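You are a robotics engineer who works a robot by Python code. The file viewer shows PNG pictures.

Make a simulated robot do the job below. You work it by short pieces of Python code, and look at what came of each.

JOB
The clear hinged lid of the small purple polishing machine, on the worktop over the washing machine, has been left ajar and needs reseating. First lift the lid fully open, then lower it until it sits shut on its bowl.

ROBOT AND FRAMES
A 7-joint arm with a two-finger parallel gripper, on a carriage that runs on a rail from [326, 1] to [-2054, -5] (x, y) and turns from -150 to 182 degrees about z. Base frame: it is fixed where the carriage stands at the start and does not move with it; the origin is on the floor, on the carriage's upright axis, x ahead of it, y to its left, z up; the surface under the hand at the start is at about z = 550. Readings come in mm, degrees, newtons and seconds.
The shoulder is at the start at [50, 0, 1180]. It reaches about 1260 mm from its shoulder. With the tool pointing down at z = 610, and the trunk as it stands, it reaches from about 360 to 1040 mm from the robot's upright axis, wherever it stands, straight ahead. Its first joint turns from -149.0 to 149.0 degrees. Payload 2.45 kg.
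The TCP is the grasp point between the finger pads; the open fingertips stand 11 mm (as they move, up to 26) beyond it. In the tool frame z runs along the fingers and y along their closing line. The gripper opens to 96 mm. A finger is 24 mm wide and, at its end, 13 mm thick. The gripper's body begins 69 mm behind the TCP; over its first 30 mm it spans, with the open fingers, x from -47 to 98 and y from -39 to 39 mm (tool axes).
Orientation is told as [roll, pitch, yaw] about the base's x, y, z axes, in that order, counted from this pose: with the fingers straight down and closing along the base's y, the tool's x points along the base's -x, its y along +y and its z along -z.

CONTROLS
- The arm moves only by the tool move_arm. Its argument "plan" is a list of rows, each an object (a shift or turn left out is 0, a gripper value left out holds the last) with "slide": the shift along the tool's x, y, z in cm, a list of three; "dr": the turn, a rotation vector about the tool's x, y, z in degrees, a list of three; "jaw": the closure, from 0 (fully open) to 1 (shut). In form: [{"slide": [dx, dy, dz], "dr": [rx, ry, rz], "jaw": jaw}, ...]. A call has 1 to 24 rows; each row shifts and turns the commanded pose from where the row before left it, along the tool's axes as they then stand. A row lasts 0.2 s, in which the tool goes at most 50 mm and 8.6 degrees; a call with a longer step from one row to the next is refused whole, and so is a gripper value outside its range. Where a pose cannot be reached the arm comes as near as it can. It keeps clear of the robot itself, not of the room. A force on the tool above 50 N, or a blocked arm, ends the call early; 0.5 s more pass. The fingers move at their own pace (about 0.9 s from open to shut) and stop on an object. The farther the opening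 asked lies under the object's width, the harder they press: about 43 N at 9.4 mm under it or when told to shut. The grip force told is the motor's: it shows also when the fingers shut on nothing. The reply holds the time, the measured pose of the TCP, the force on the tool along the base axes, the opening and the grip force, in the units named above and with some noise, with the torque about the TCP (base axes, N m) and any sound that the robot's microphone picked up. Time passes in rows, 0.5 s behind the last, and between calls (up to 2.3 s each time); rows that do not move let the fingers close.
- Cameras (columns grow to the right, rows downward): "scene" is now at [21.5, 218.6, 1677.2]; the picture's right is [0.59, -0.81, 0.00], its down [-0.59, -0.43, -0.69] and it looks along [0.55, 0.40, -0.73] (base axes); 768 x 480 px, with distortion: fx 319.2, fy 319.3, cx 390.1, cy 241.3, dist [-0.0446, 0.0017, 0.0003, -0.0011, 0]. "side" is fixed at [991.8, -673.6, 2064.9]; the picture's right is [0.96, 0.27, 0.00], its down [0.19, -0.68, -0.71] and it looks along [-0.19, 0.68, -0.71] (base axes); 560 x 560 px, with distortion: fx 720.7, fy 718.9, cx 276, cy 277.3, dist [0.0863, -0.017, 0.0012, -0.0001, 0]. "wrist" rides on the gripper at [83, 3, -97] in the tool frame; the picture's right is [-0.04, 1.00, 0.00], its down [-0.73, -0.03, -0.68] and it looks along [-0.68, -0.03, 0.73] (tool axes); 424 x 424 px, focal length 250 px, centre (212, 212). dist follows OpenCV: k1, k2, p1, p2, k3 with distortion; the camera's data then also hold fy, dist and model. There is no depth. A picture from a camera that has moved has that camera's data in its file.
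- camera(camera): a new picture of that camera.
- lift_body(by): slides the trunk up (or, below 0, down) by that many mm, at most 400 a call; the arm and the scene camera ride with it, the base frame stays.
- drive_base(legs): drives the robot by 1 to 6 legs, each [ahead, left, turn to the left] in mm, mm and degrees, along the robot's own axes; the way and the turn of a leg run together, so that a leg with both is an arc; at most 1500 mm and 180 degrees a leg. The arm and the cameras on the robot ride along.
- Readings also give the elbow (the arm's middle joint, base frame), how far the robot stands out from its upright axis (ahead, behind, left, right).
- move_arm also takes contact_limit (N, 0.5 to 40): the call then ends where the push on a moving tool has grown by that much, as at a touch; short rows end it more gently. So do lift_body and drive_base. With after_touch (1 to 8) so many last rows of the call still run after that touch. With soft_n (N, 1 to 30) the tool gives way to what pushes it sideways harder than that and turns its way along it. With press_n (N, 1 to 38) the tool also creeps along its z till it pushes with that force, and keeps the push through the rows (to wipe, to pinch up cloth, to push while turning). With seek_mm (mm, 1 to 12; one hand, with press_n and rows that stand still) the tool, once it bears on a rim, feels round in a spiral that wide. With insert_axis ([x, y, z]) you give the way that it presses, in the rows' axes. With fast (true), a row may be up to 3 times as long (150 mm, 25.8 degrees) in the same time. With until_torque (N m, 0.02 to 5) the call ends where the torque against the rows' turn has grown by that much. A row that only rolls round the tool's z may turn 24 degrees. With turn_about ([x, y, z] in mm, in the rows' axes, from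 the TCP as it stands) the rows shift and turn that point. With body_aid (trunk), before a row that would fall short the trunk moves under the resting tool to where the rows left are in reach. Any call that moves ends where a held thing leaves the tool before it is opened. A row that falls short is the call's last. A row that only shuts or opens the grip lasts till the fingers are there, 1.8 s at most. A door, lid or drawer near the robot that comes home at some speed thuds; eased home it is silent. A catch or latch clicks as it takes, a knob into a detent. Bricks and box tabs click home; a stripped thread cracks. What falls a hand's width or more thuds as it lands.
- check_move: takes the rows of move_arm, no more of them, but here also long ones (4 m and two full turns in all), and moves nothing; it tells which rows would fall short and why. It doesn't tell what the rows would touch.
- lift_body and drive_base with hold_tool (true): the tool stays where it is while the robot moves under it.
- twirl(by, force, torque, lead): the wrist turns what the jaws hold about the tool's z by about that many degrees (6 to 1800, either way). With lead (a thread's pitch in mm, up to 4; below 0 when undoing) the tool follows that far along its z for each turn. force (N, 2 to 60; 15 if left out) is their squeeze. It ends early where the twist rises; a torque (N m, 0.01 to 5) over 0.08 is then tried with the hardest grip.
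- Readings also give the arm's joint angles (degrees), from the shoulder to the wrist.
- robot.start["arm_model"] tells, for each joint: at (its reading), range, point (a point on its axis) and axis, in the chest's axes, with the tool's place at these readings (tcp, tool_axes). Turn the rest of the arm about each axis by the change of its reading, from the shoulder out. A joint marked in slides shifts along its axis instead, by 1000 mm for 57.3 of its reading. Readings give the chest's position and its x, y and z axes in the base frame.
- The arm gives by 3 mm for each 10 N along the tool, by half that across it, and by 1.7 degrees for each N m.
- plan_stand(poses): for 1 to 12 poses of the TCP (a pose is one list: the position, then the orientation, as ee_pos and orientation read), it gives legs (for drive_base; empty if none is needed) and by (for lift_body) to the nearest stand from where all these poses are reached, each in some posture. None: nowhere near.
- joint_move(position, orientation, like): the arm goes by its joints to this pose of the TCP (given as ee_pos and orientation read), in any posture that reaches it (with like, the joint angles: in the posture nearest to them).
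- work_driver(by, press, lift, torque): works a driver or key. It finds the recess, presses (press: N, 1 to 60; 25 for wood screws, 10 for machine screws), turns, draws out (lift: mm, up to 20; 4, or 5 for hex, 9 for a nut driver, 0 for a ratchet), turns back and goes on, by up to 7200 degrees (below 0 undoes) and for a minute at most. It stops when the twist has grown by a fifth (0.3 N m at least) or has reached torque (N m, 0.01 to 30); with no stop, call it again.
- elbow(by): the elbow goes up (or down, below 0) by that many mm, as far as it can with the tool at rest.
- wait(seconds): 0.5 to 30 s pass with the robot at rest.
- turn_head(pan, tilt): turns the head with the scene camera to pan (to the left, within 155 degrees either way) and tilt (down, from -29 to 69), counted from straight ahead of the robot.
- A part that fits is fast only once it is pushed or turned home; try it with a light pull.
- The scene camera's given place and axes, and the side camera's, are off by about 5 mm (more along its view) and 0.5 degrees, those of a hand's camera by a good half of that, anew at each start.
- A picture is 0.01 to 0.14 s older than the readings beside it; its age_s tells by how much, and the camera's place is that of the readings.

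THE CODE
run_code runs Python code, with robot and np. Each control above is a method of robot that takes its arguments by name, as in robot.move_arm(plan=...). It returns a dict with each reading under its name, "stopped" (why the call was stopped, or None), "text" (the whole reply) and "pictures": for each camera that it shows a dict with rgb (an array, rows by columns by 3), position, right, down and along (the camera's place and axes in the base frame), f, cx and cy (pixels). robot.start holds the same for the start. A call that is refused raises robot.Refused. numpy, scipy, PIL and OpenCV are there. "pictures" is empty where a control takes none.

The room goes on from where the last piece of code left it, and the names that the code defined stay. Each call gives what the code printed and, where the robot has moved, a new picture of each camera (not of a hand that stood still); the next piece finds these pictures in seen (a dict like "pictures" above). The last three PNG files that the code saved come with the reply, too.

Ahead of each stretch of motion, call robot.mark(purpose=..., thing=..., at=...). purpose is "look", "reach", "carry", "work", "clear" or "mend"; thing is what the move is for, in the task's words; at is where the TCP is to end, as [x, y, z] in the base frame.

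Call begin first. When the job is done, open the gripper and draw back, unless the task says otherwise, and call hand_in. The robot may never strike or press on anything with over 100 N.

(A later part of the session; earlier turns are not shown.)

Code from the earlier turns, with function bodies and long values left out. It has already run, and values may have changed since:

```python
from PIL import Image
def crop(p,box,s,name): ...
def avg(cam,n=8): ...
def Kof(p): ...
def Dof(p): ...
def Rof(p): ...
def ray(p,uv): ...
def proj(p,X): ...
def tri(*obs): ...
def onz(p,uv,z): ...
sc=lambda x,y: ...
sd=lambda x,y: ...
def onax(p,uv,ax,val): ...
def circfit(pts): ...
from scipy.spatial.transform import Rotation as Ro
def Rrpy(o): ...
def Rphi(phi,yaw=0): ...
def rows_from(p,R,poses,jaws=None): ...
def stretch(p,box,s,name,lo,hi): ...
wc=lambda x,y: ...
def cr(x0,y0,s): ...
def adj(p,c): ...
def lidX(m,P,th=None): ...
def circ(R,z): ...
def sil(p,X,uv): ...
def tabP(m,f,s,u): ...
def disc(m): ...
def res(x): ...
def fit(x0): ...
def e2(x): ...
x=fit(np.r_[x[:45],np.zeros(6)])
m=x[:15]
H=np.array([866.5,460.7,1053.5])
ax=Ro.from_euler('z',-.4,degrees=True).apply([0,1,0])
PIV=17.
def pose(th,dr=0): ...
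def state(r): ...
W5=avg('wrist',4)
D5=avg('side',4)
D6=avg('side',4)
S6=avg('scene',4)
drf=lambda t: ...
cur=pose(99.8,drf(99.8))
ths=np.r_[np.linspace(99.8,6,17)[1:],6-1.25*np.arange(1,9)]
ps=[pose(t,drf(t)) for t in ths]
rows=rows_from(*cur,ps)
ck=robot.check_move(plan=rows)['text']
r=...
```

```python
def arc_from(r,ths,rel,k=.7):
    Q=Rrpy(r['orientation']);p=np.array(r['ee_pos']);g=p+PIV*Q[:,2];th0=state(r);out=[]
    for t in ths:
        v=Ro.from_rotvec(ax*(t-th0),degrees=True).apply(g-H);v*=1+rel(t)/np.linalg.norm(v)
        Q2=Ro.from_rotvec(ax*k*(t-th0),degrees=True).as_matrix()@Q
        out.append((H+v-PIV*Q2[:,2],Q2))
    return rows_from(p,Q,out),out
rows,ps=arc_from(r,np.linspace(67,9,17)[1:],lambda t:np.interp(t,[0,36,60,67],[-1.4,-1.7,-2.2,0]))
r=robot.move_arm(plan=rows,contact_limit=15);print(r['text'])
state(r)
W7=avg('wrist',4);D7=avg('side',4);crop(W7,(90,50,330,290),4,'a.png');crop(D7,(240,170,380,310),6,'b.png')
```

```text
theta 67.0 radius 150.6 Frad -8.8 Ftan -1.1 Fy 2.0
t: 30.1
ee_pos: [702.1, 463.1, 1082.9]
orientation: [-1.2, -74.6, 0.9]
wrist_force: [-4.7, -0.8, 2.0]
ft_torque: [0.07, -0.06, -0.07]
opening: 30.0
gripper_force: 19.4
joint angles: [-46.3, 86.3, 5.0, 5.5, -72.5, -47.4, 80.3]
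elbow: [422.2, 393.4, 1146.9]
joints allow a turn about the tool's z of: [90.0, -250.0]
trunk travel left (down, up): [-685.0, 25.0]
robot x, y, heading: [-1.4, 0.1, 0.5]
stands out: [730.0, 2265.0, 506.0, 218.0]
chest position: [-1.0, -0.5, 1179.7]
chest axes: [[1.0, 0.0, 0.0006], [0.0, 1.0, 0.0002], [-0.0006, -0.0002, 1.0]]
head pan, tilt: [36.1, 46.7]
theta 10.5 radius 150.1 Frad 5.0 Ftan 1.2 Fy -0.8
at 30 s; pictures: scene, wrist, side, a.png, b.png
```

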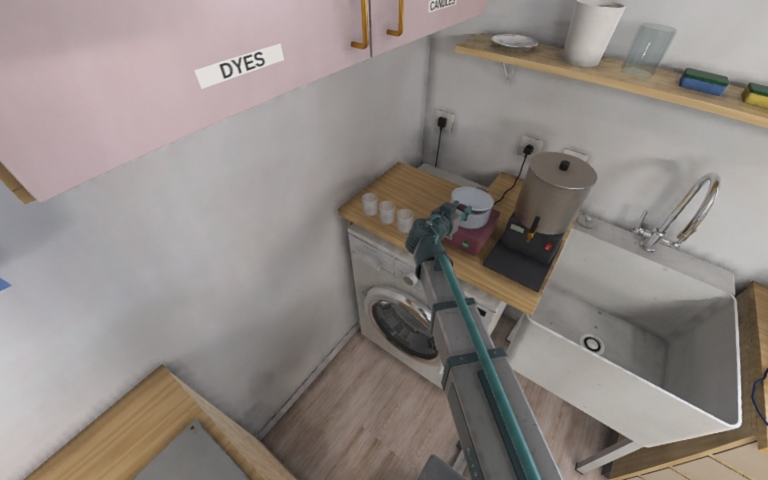

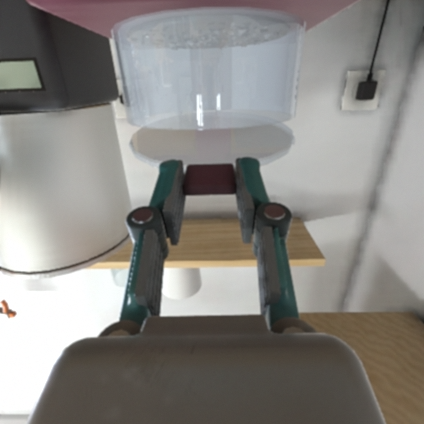

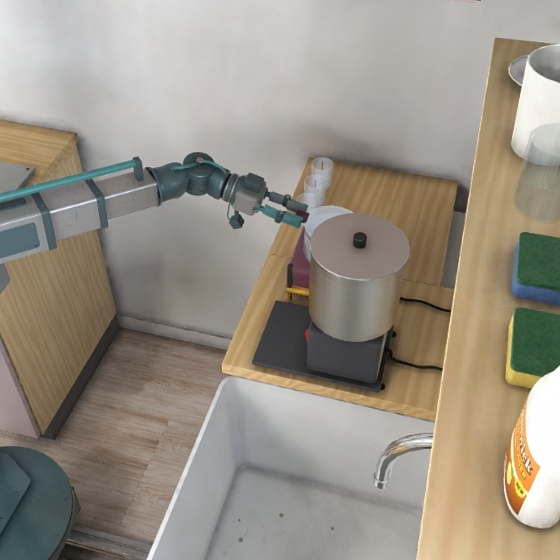

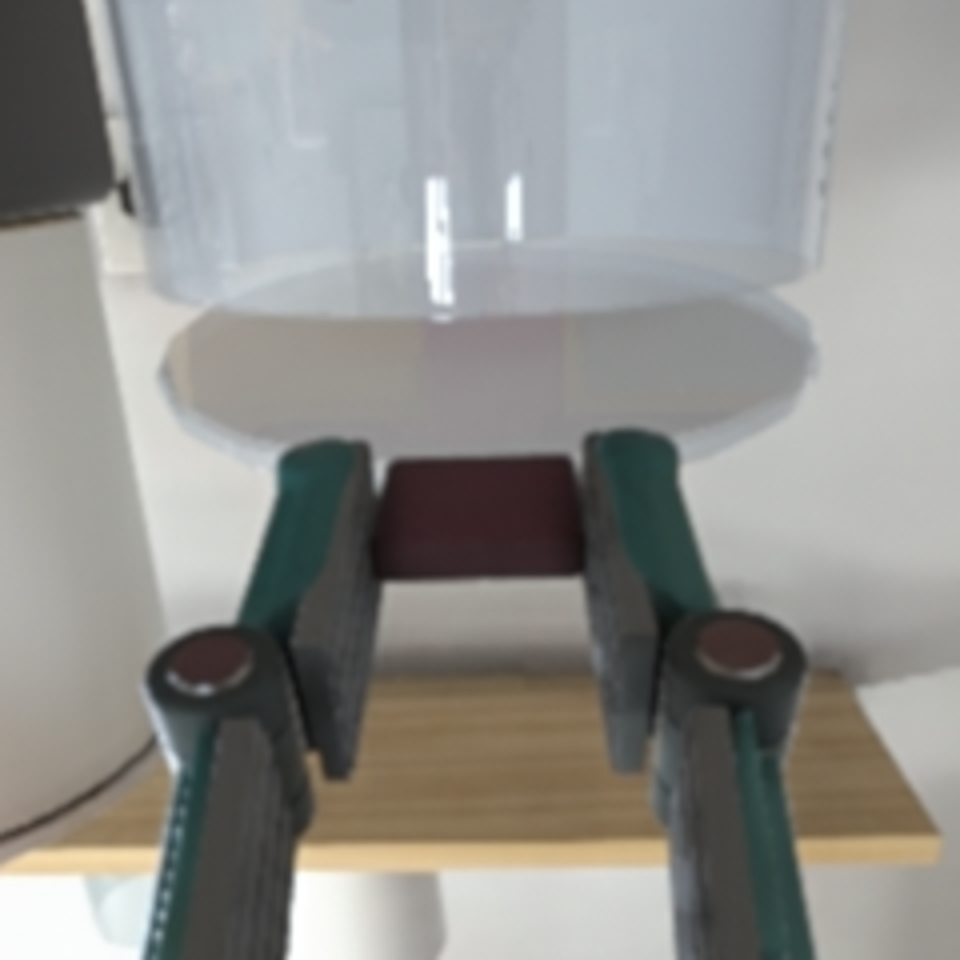

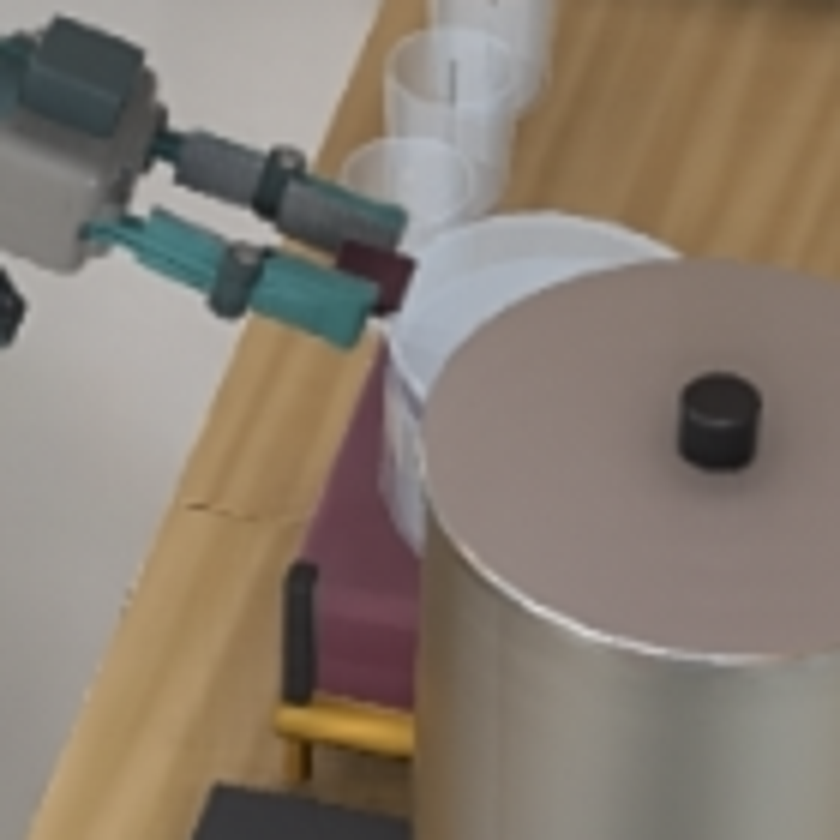

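```python
ths=np.r_[8.8,7,5.3,3.8,2.7,np.arange(1.9,-4,-.7)]
rows,ps=arc_from(r,ths,lambda t:np.interp(t,[-4,5,10.5],[1.7,1.1,0]))
r=robot.move_arm(plan=rows,contact_limit=7);print(r['text'])
state(r)
W8=avg('wrist',4);D8=avg('side',4);crop(W8,(90,50,330,290),4,'a.png');crop(D8,(240,170,380,310),6,'b.png')
```

```text
theta 10.5 radius 150.1 Frad 5.0 Ftan 1.2 Fy -0.8
t: 32.4
ee_pos: [700.2, 462.7, 1058.3]
orientation: [-2.3, -81.6, 2.1]
wrist_force: [-2.0, -3.1, 0.0]
ft_torque: [0.0, -0.1, 0.04]
opening: 30.0
gripper_force: 19.8
joint angles: [-46.8, 82.0, 5.0, 5.5, -85.9, -46.5, 92.6]
elbow: [418.1, 393.5, 1102.1]
joints allow a turn about the tool's z of: [80.0, -260.0]
trunk travel left (down, up): [-685.0, 25.0]
robot x, y, heading: [-1.4, 0.1, 0.5]
stands out: [727.0, 2265.0, 502.0, 219.0]
chest position: [-0.6, -0.5, 1179.6]
chest axes: [[1.0, -0.0001, 0.0002], [0.0001, 1.0, 0.0002], [-0.0002, -0.0002, 1.0]]
head pan, tilt: [36.1, 46.7]
stopped in row 9: the force on the tool changed by as much as was asked; the commanded pose now lies on the row's line, as far along as the tool got
theta 1.9 radius 149.5 Frad 2.0 Ftan -0.0 Fy -3.1
at 32 s; pictures: scene, wrist, side, a.png, b.png
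```

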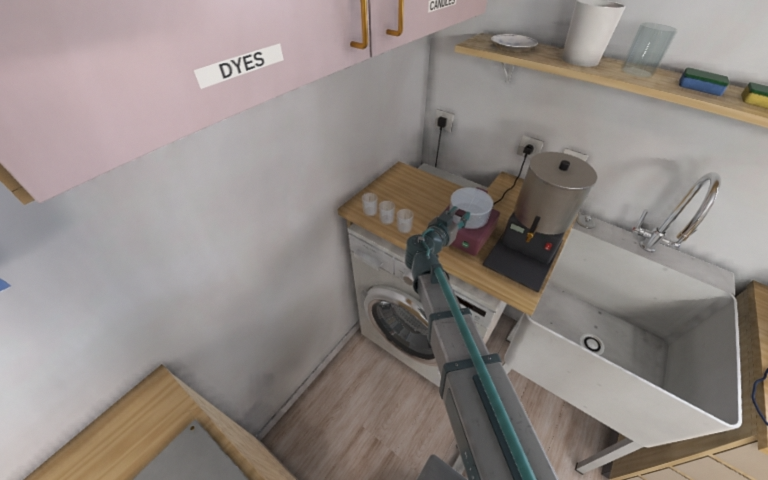

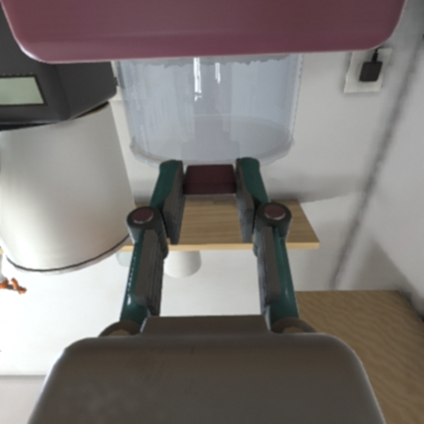

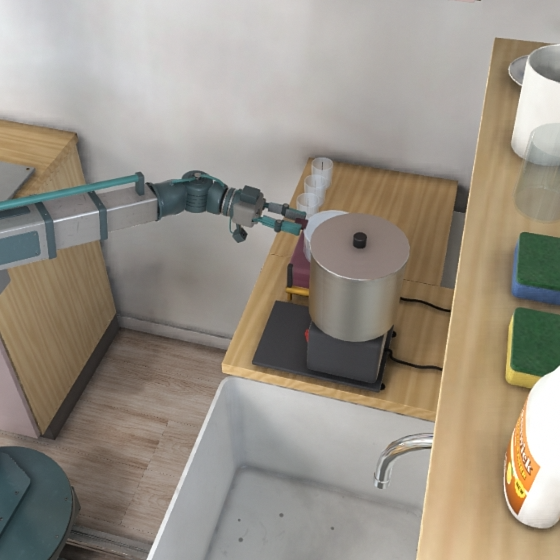

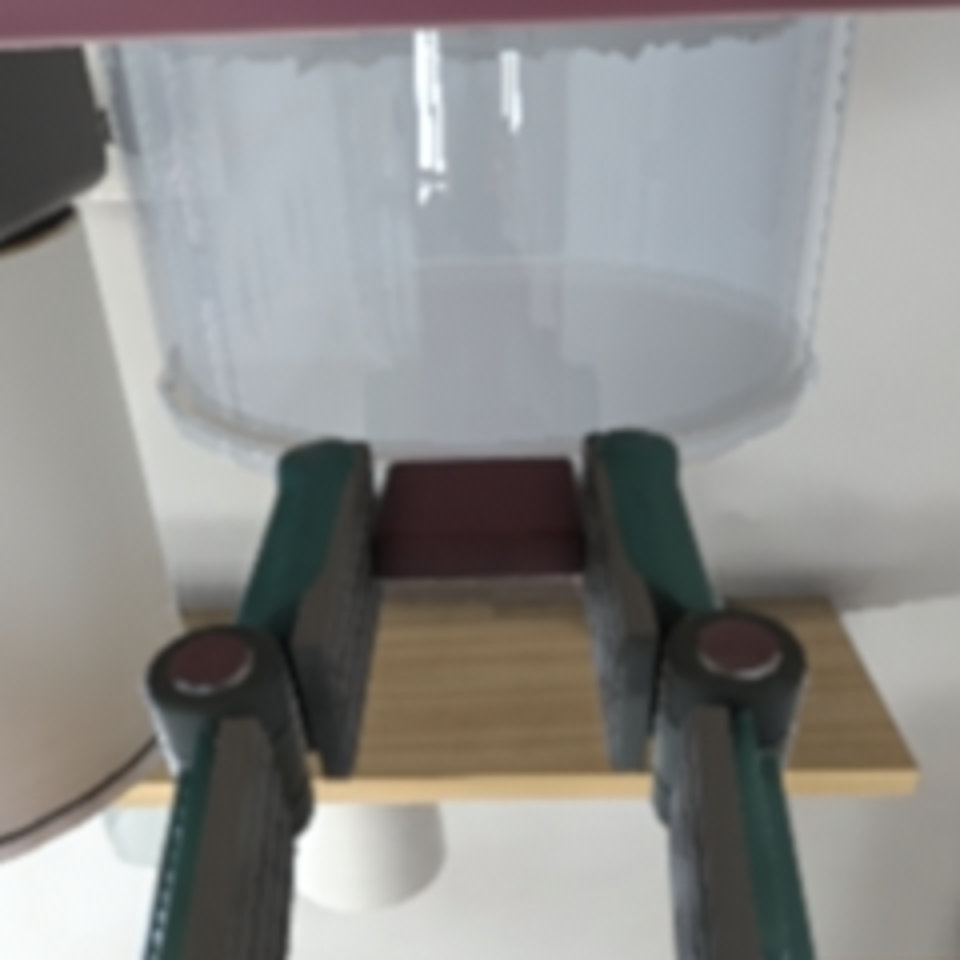

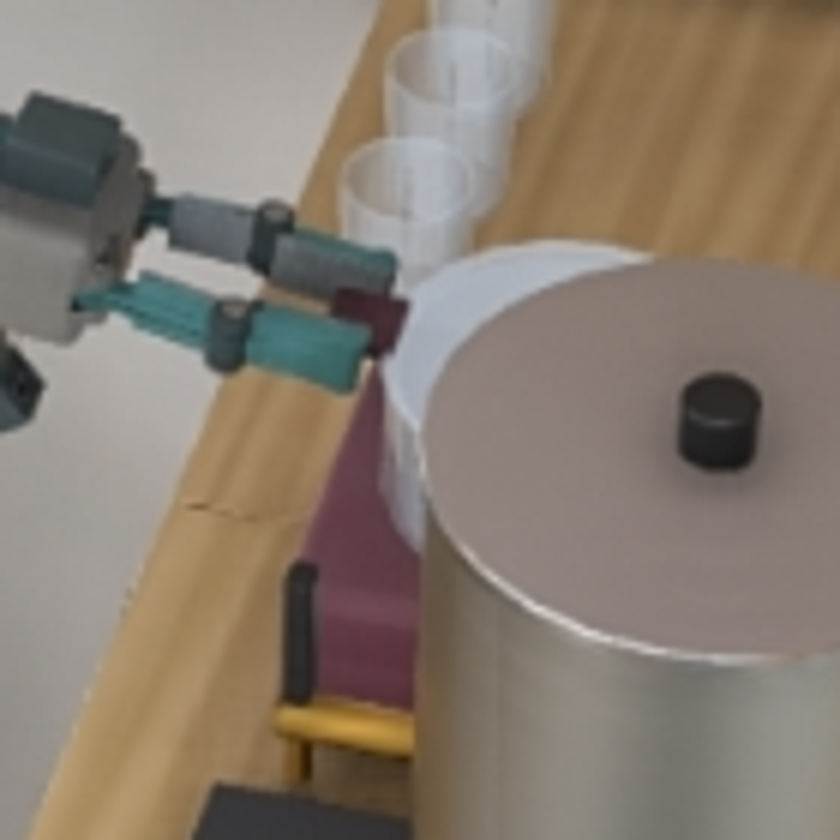

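```python
Q=Rrpy(r['orientation']);p=np.array(r['ee_pos'])
ps=[(p+[-.04*i,-min(.5,.2*i),-1.*i],Q) for i in range(1,11)]
r=robot.move_arm(plan=rows_from(p,Q,ps),contact_limit=8);print(r['text'])
state(r)
W9=avg('wrist',6);D9=avg('side',6);stretch(W9,(110,90,310,210),5,'a.png',70,190);crop(D9,(270,190,370,280),9,'b.png')
```

```text
t: 33.9
ee_pos: [700.2, 462.7, 1058.2]
orientation: [-2.4, -81.7, 2.2]
wrist_force: [-2.9, -0.6, 0.5]
ft_torque: [0.04, -0.02, 0.22]
opening: 30.0
gripper_force: 19.5
joint angles: [-46.7, 81.9, 5.0, 5.5, -86.3, -46.4, 93.0]
elbow: [418.6, 392.2, 1102.4]
joints allow a turn about the tool's z of: [80.0, -260.0]
trunk travel left (down, up): [-685.0, 25.0]
robot x, y, heading: [-1.4, 0.1, 0.5]
stands out: [727.0, 2265.0, 502.0, 219.0]
chest position: [-0.7, -0.3, 1179.6]
chest axes: [[1.0, -0.0001, 0.0003], [0.0001, 1.0, 0.0], [-0.0003, 0.0, 1.0]]
head pan, tilt: [36.1, 46.7]
stopped in row 5: the force on the tool changed by as much as was asked; the commanded pose now lies on the row's line, as far along as the tool got
theta 1.8 radius 149.5 Frad 2.9 Ftan 0.5 Fy -0.6
at 34 s; pictures: scene, wrist, side, a.png, b.png
```

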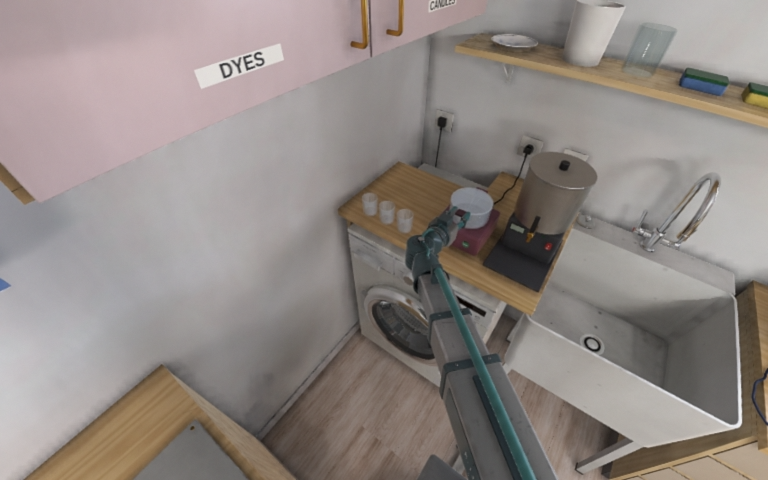

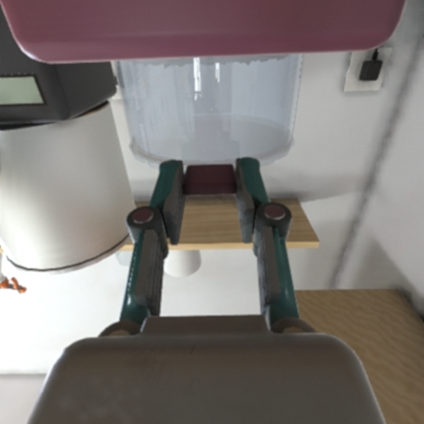

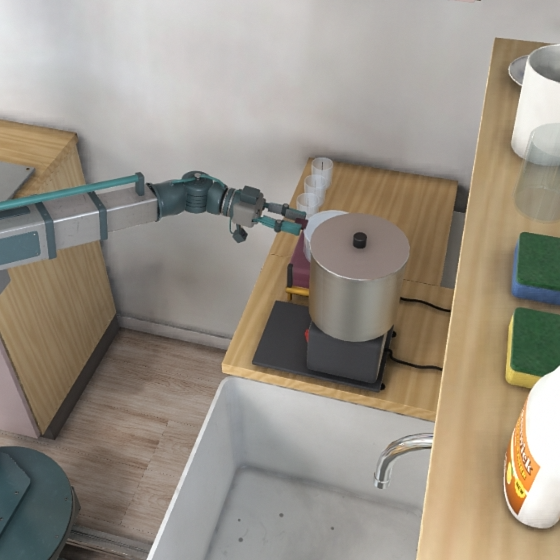

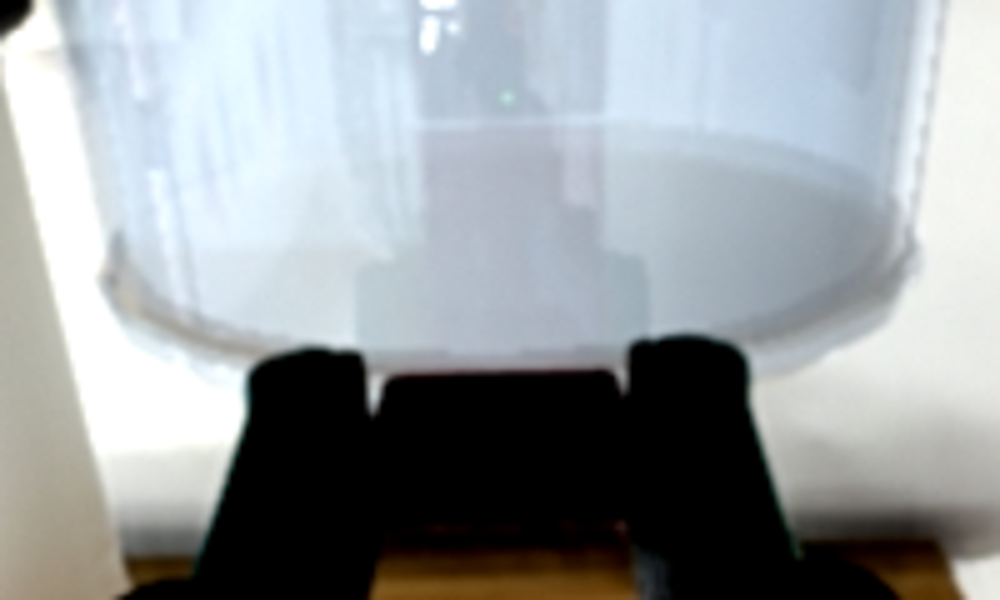

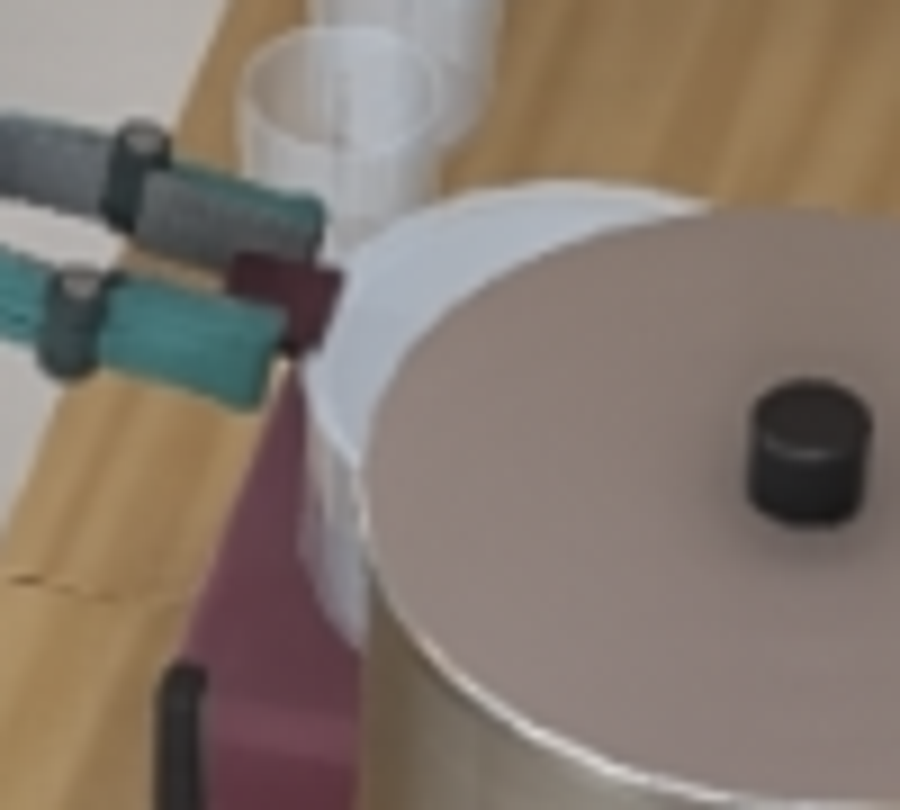

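```python
from PIL import ImageDraw
S9=avg('scene',6)
def overlay(p,c,box,s,name,sets,lo=0,hi=255):
    im=Image.fromarray(np.clip((p['rgb']-lo)/(hi-lo)*255,0,255).astype(np.uint8)).crop(box);im=im.resize((im.width*s,im.height*s),Image.BICUBIC);d=ImageDraw.Draw(im)
    for X,col in sets:
        for u in (proj(adj(p,c),X)+.5-box[:2])*s-.5: d.ellipse([u[0]-1.3,u[1]-1.3,u[0]+1.3,u[1]+1.3],fill=col)
    im.save(name)
allt=[tabP(m,f,s_,u) for f in (0,1) for s_ in (-1,1) for u in (-1,1)]
sets=[(lidX(m,disc(m)[::3],0),'red'),(lidX(m,allt,0),'yellow')]
overlay(W9,x[27:33],(120,95,305,205),7,'a.png',sets,70,190)
overlay(D9,x[21:27],(280,195,360,265),13,'b.png',sets)
stretch(W9,(120,95,305,205),7,'c.png',115,175)
d9=cr(270,190,9);w9=cr(110,90,5)
Ld=[(350,250),(400,213),(470,190),(560,179),(640,187),(700,205),(303,380),(320,430),(350,470)]
Lw=[(102,280),(115,315),(165,358),(235,387),(780,378),(835,350),(892,315),(919,262),(915,235)]
for th in (-1,0,.5,1,1.5,2,3):
    print(th,sil(adj(D9,x[21:27]),lidX(m,disc(m),th),[d9(*u) for u in Ld]).round(1),sil(adj(W9,x[27:33]),lidX(m,disc(m),th),[w9(*u) for u in Lw]).round(1))
```

```text
-1 [ 2.   2.4  2.   1.7  1.4  0.9  0.6 -0.3 -0.7] [-1.8  1.1  4.4  6.4  8.5  6.6  5.6  2.4  0.5]
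0 [ 1.4  1.7  1.3  1.2  0.9  0.5  0.6  0.  -0.3] [-2.  -0.6  1.7  3.2  5.3  3.9  3.7  2.1  0.5]
0.5 [ 1.1  1.3  1.   0.9  0.7  0.4  0.6  0.2 -0. ] [-2.  -1.3  0.5  1.6  3.8  2.6  2.8  2.1  0.5]
1 [0.8 1.  0.6 0.6 0.4 0.2 0.6 0.4 0.2] [-2.  -1.9 -0.7  0.1  2.3  1.3  2.   2.1  0.6]
1.5 [0.5 0.7 0.3 0.3 0.2 0.  0.6 0.6 0.5] [-2.  -2.4 -1.9 -1.3  0.9  0.1  1.2  2.   0.8]
2 [ 0.3  0.3 -0.   0.  -0.  -0.2  0.7  0.7  0.7] [-2.  -2.7 -3.  -2.8 -0.5 -1.1  0.6  2.   1.1]
3 [-0.3 -0.3 -0.7 -0.5 -0.5 -0.5  0.9  1.1  1.2] [-1.8 -3.  -5.1 -5.6 -3.3 -3.3 -0.5  2.   1.9]
at 34 s; pictures: a.png, b.png, c.png
```

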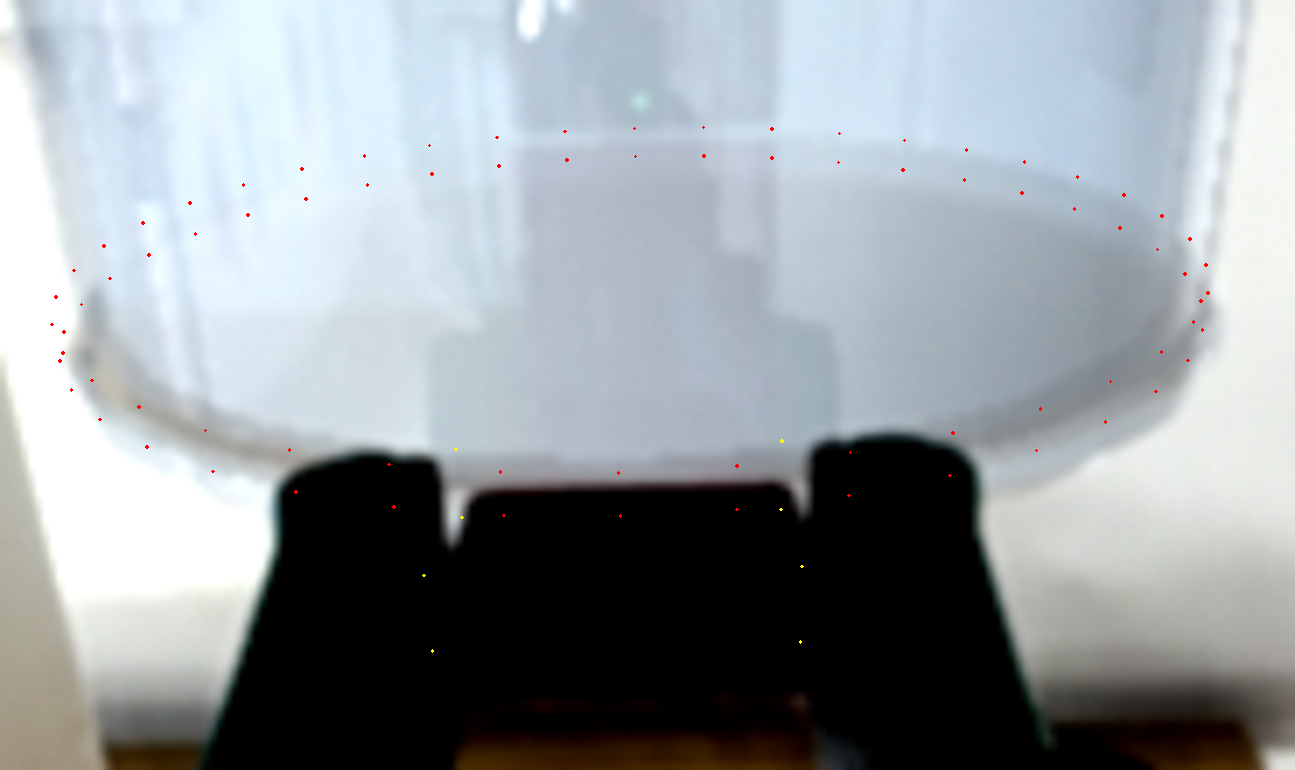

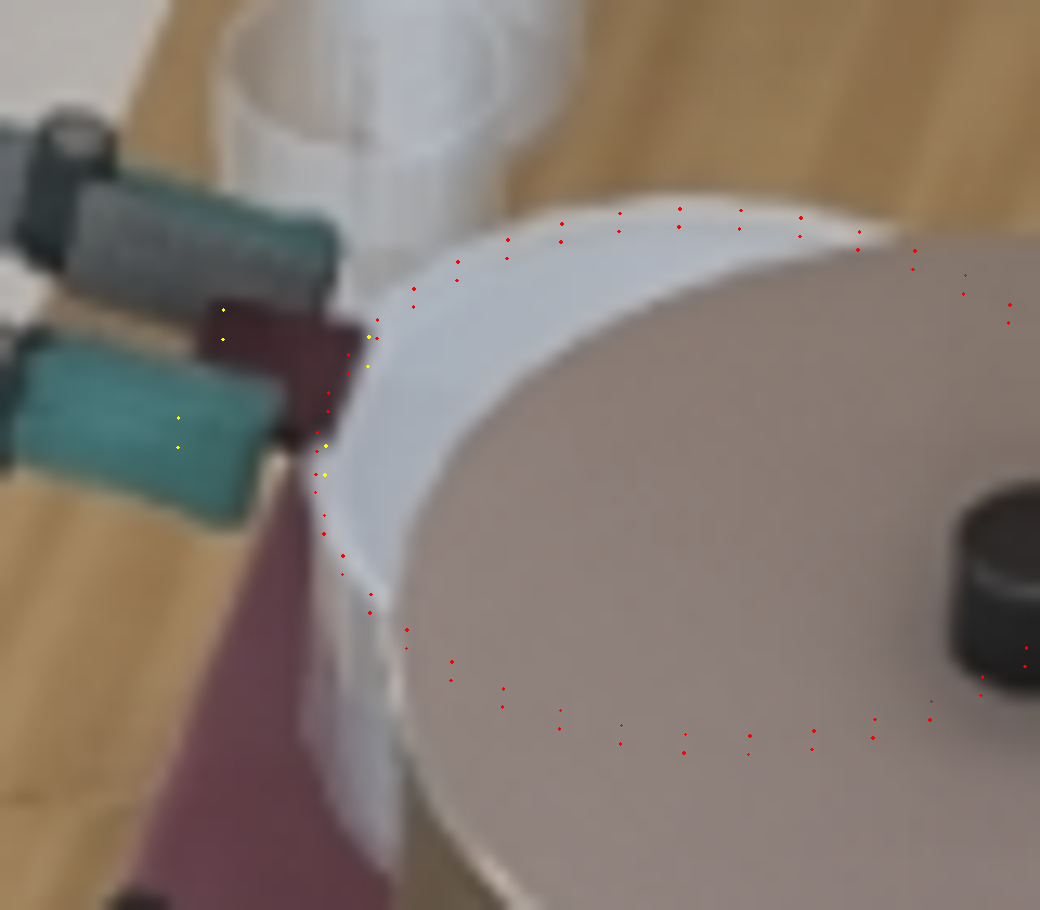

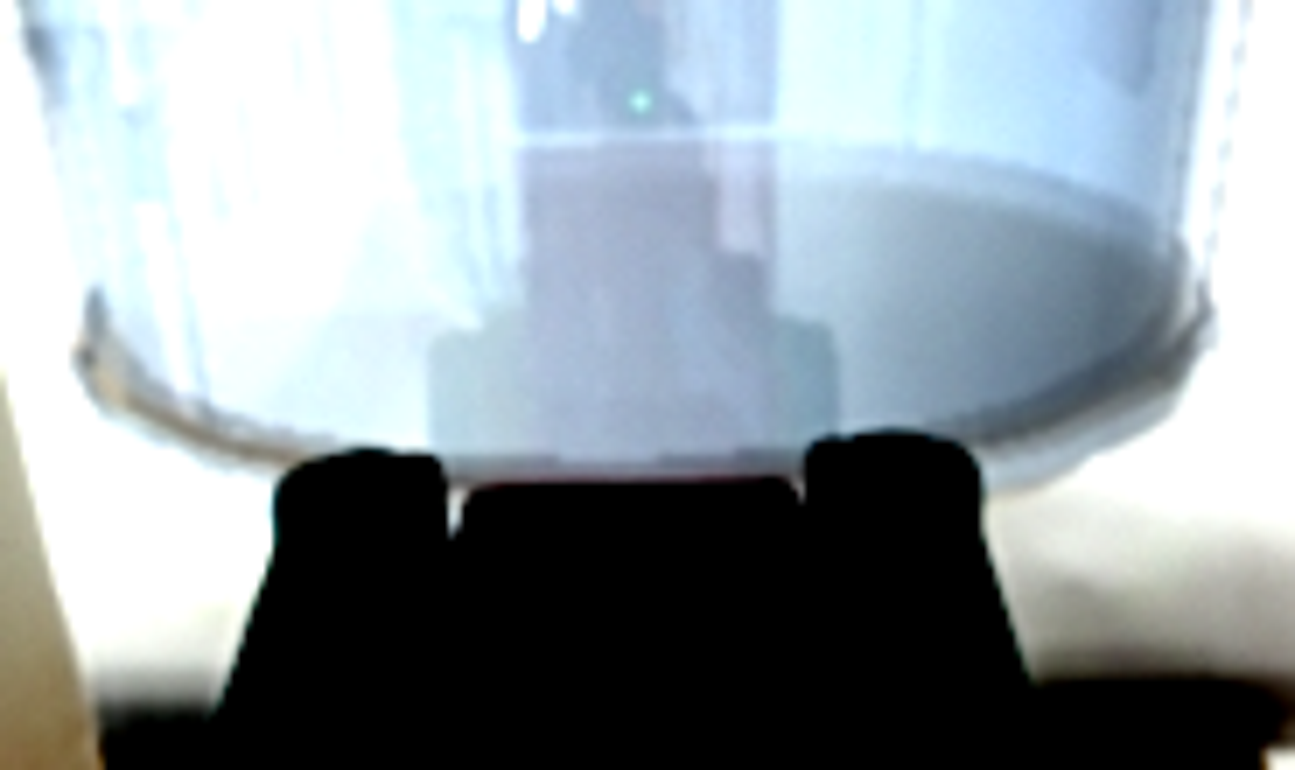

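```python
Q=Rrpy(r['orientation']);p=np.array(r['ee_pos']);p1=p+[-.3,0,-1.5]
r=robot.move_arm(plan=rows_from(p,Q,[(p1,Q)]));print(r['text']);state(r)
if r['wrist_force'][2]>2:
    end=p1+[-105,0,70]
    robot.mark(purpose='clear',thing='clear hinged lid',at=[float(a) for a in end])
    ps=[(p1,Q)]+[(p1+[-105*a,0,70*a**1.7],Ro.from_rotvec(ax*18*a**1.5,degrees=True).as_matrix()@Q) for a in (.07,.22,.42,.62,.8,.93,1)]
    rows=rows_from(p1,Q,ps,[.45,None,None,0,None,None,None,None]);rows[0]={'jaw':.45}
    r=robot.move_arm(plan=rows);print(r['text'])
    WA=avg('wrist',6);DA=avg('side',6);SA=avg('scene',6)
    crop(WA,(110,0,310,150),5,'a.png');crop(DA,(270,190,370,280),9,'b.png');crop(SA,(410,160,530,280),7,'c.png')
```

```text
t: 34.3
ee_pos: [700.2, 462.7, 1058.1]
orientation: [-2.4, -81.7, 2.2]
wrist_force: [-4.0, 0.9, 3.8]
ft_torque: [-0.02, -0.1, -0.23]
opening: 30.0
gripper_force: 18.9
joint angles: [-46.7, 81.9, 5.0, 5.5, -86.2, -46.4, 93.0]
elbow: [418.6, 392.2, 1102.4]
joints allow a turn about the tool's z of: [80.0, -260.0]
trunk travel left (down, up): [-685.0, 25.0]
robot x, y, heading: [-1.4, 0.1, 0.5]
stands out: [727.0, 2265.0, 502.0, 219.0]
chest position: [-1.1, -0.4, 1179.8]
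chest axes: [[1.0, 0.0001, 0.0006], [-0.0001, 1.0, 0.0001], [-0.0006, -0.0001, 1.0]]
head pan, tilt: [36.1, 46.7]
theta 1.8 radius 149.5 Frad 4.1 Ftan 3.7 Fy 0.9
t: 38.2
ee_pos: [594.8, 462.0, 1125.3]
orientation: [-1.3, -63.4, 1.3]
wrist_force: [0.1, -0.6, 0.5]
ft_torque: [-0.03, -0.02, 0.0]
opening: 95.5
gripper_force: 0.0
joint angles: [-52.8, 94.3, 3.3, 3.7, -55.7, -59.8, 66.5]
elbow: [341.6, 381.1, 1218.1]
joints allow a turn about the tool's z of: [100.0, -240.0]
trunk travel left (down, up): [-685.0, 25.0]
robot x, y, heading: [-1.4, 0.1, 0.5]
stands out: [610.0, 2265.0, 532.0, 218.0]
chest position: [-0.6, -0.4, 1180.1]
chest axes: [[1.0, 0.0, 0.0], [0.0, 1.0, 0.0], [0.0, 0.0, 1.0]]
head pan, tilt: [36.1, 46.7]
at 38 s; pictures: scene, wrist, side, a.png, b.png, c.png
```

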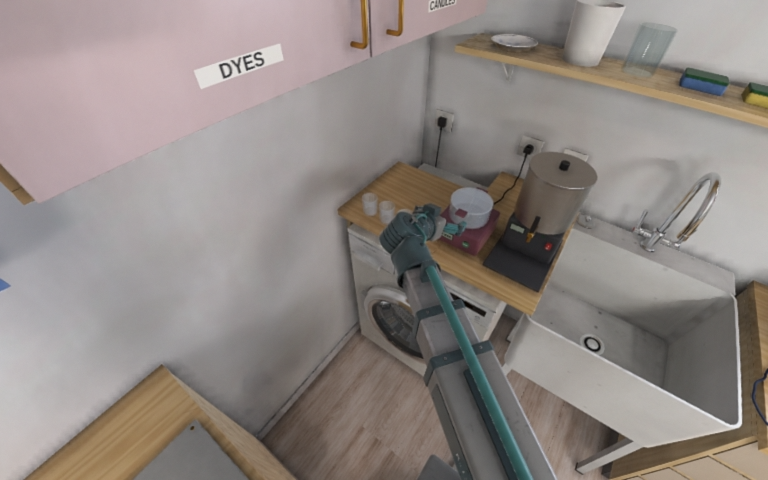

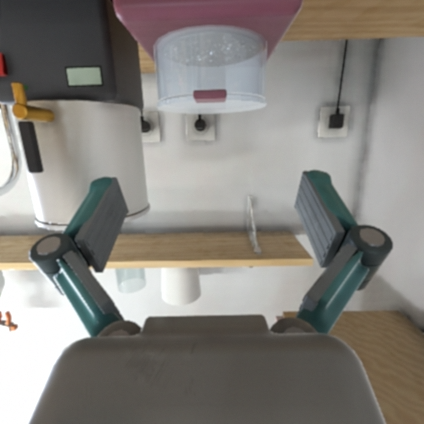

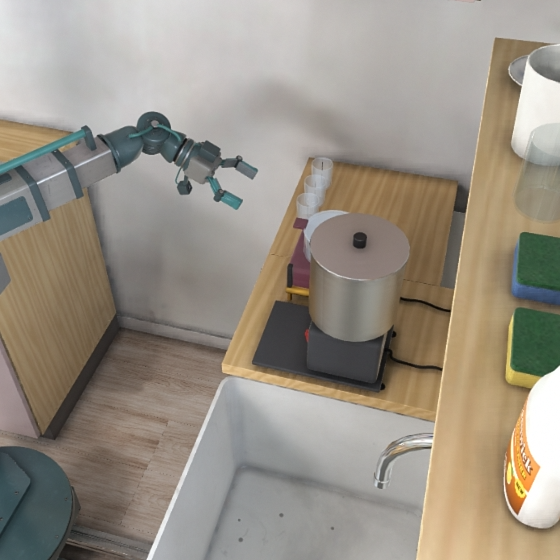

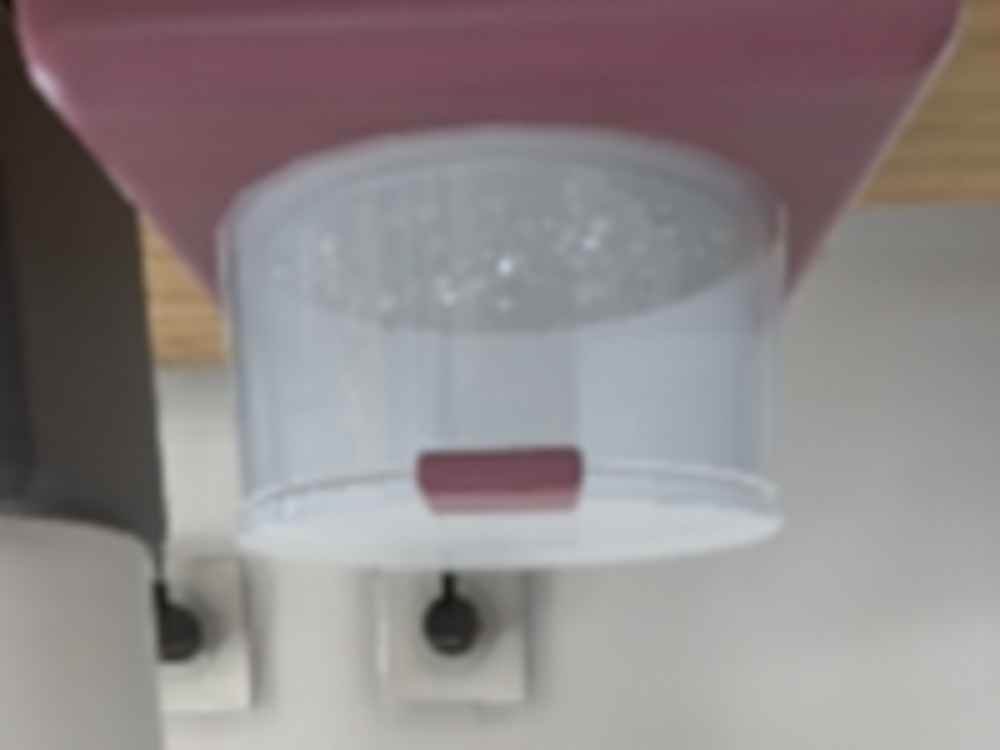

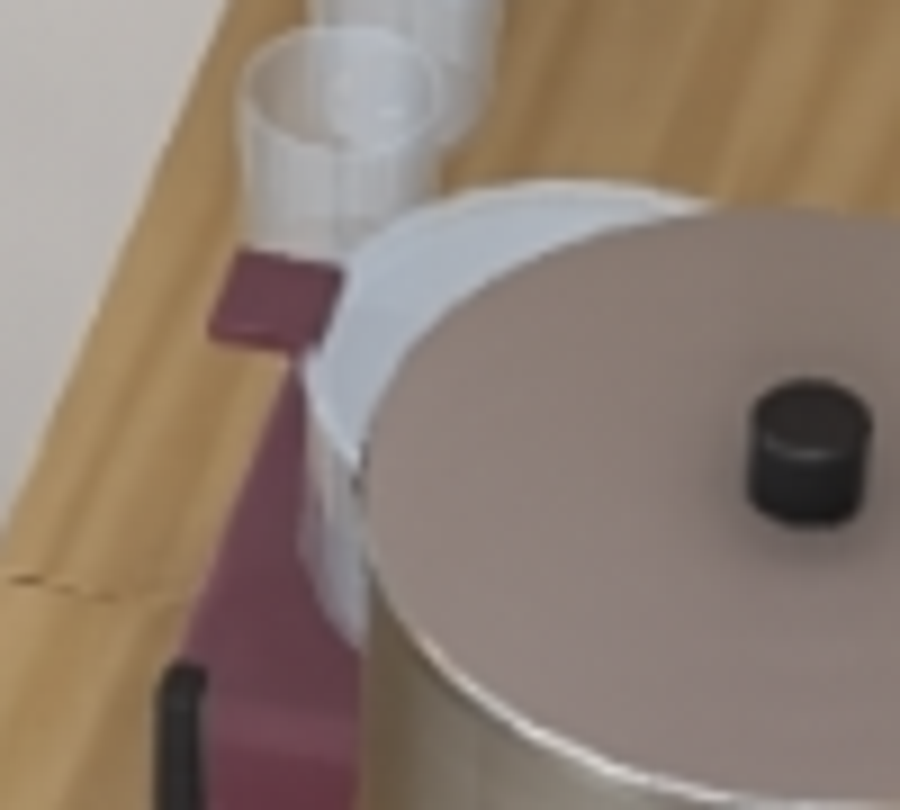

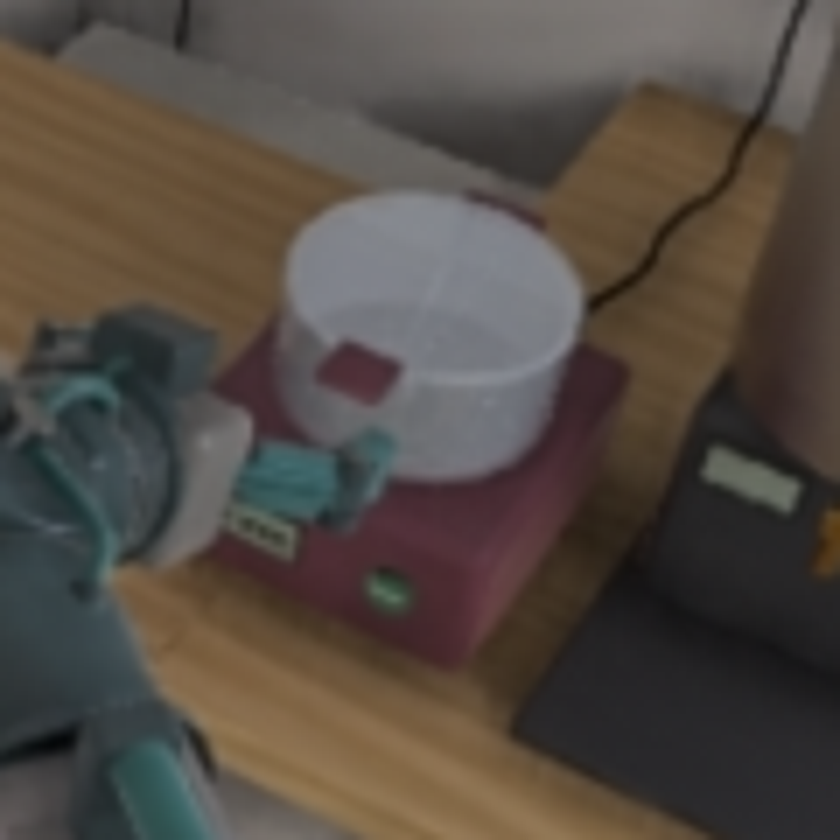

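Request:
hand_in()

```text
Handed in.
```

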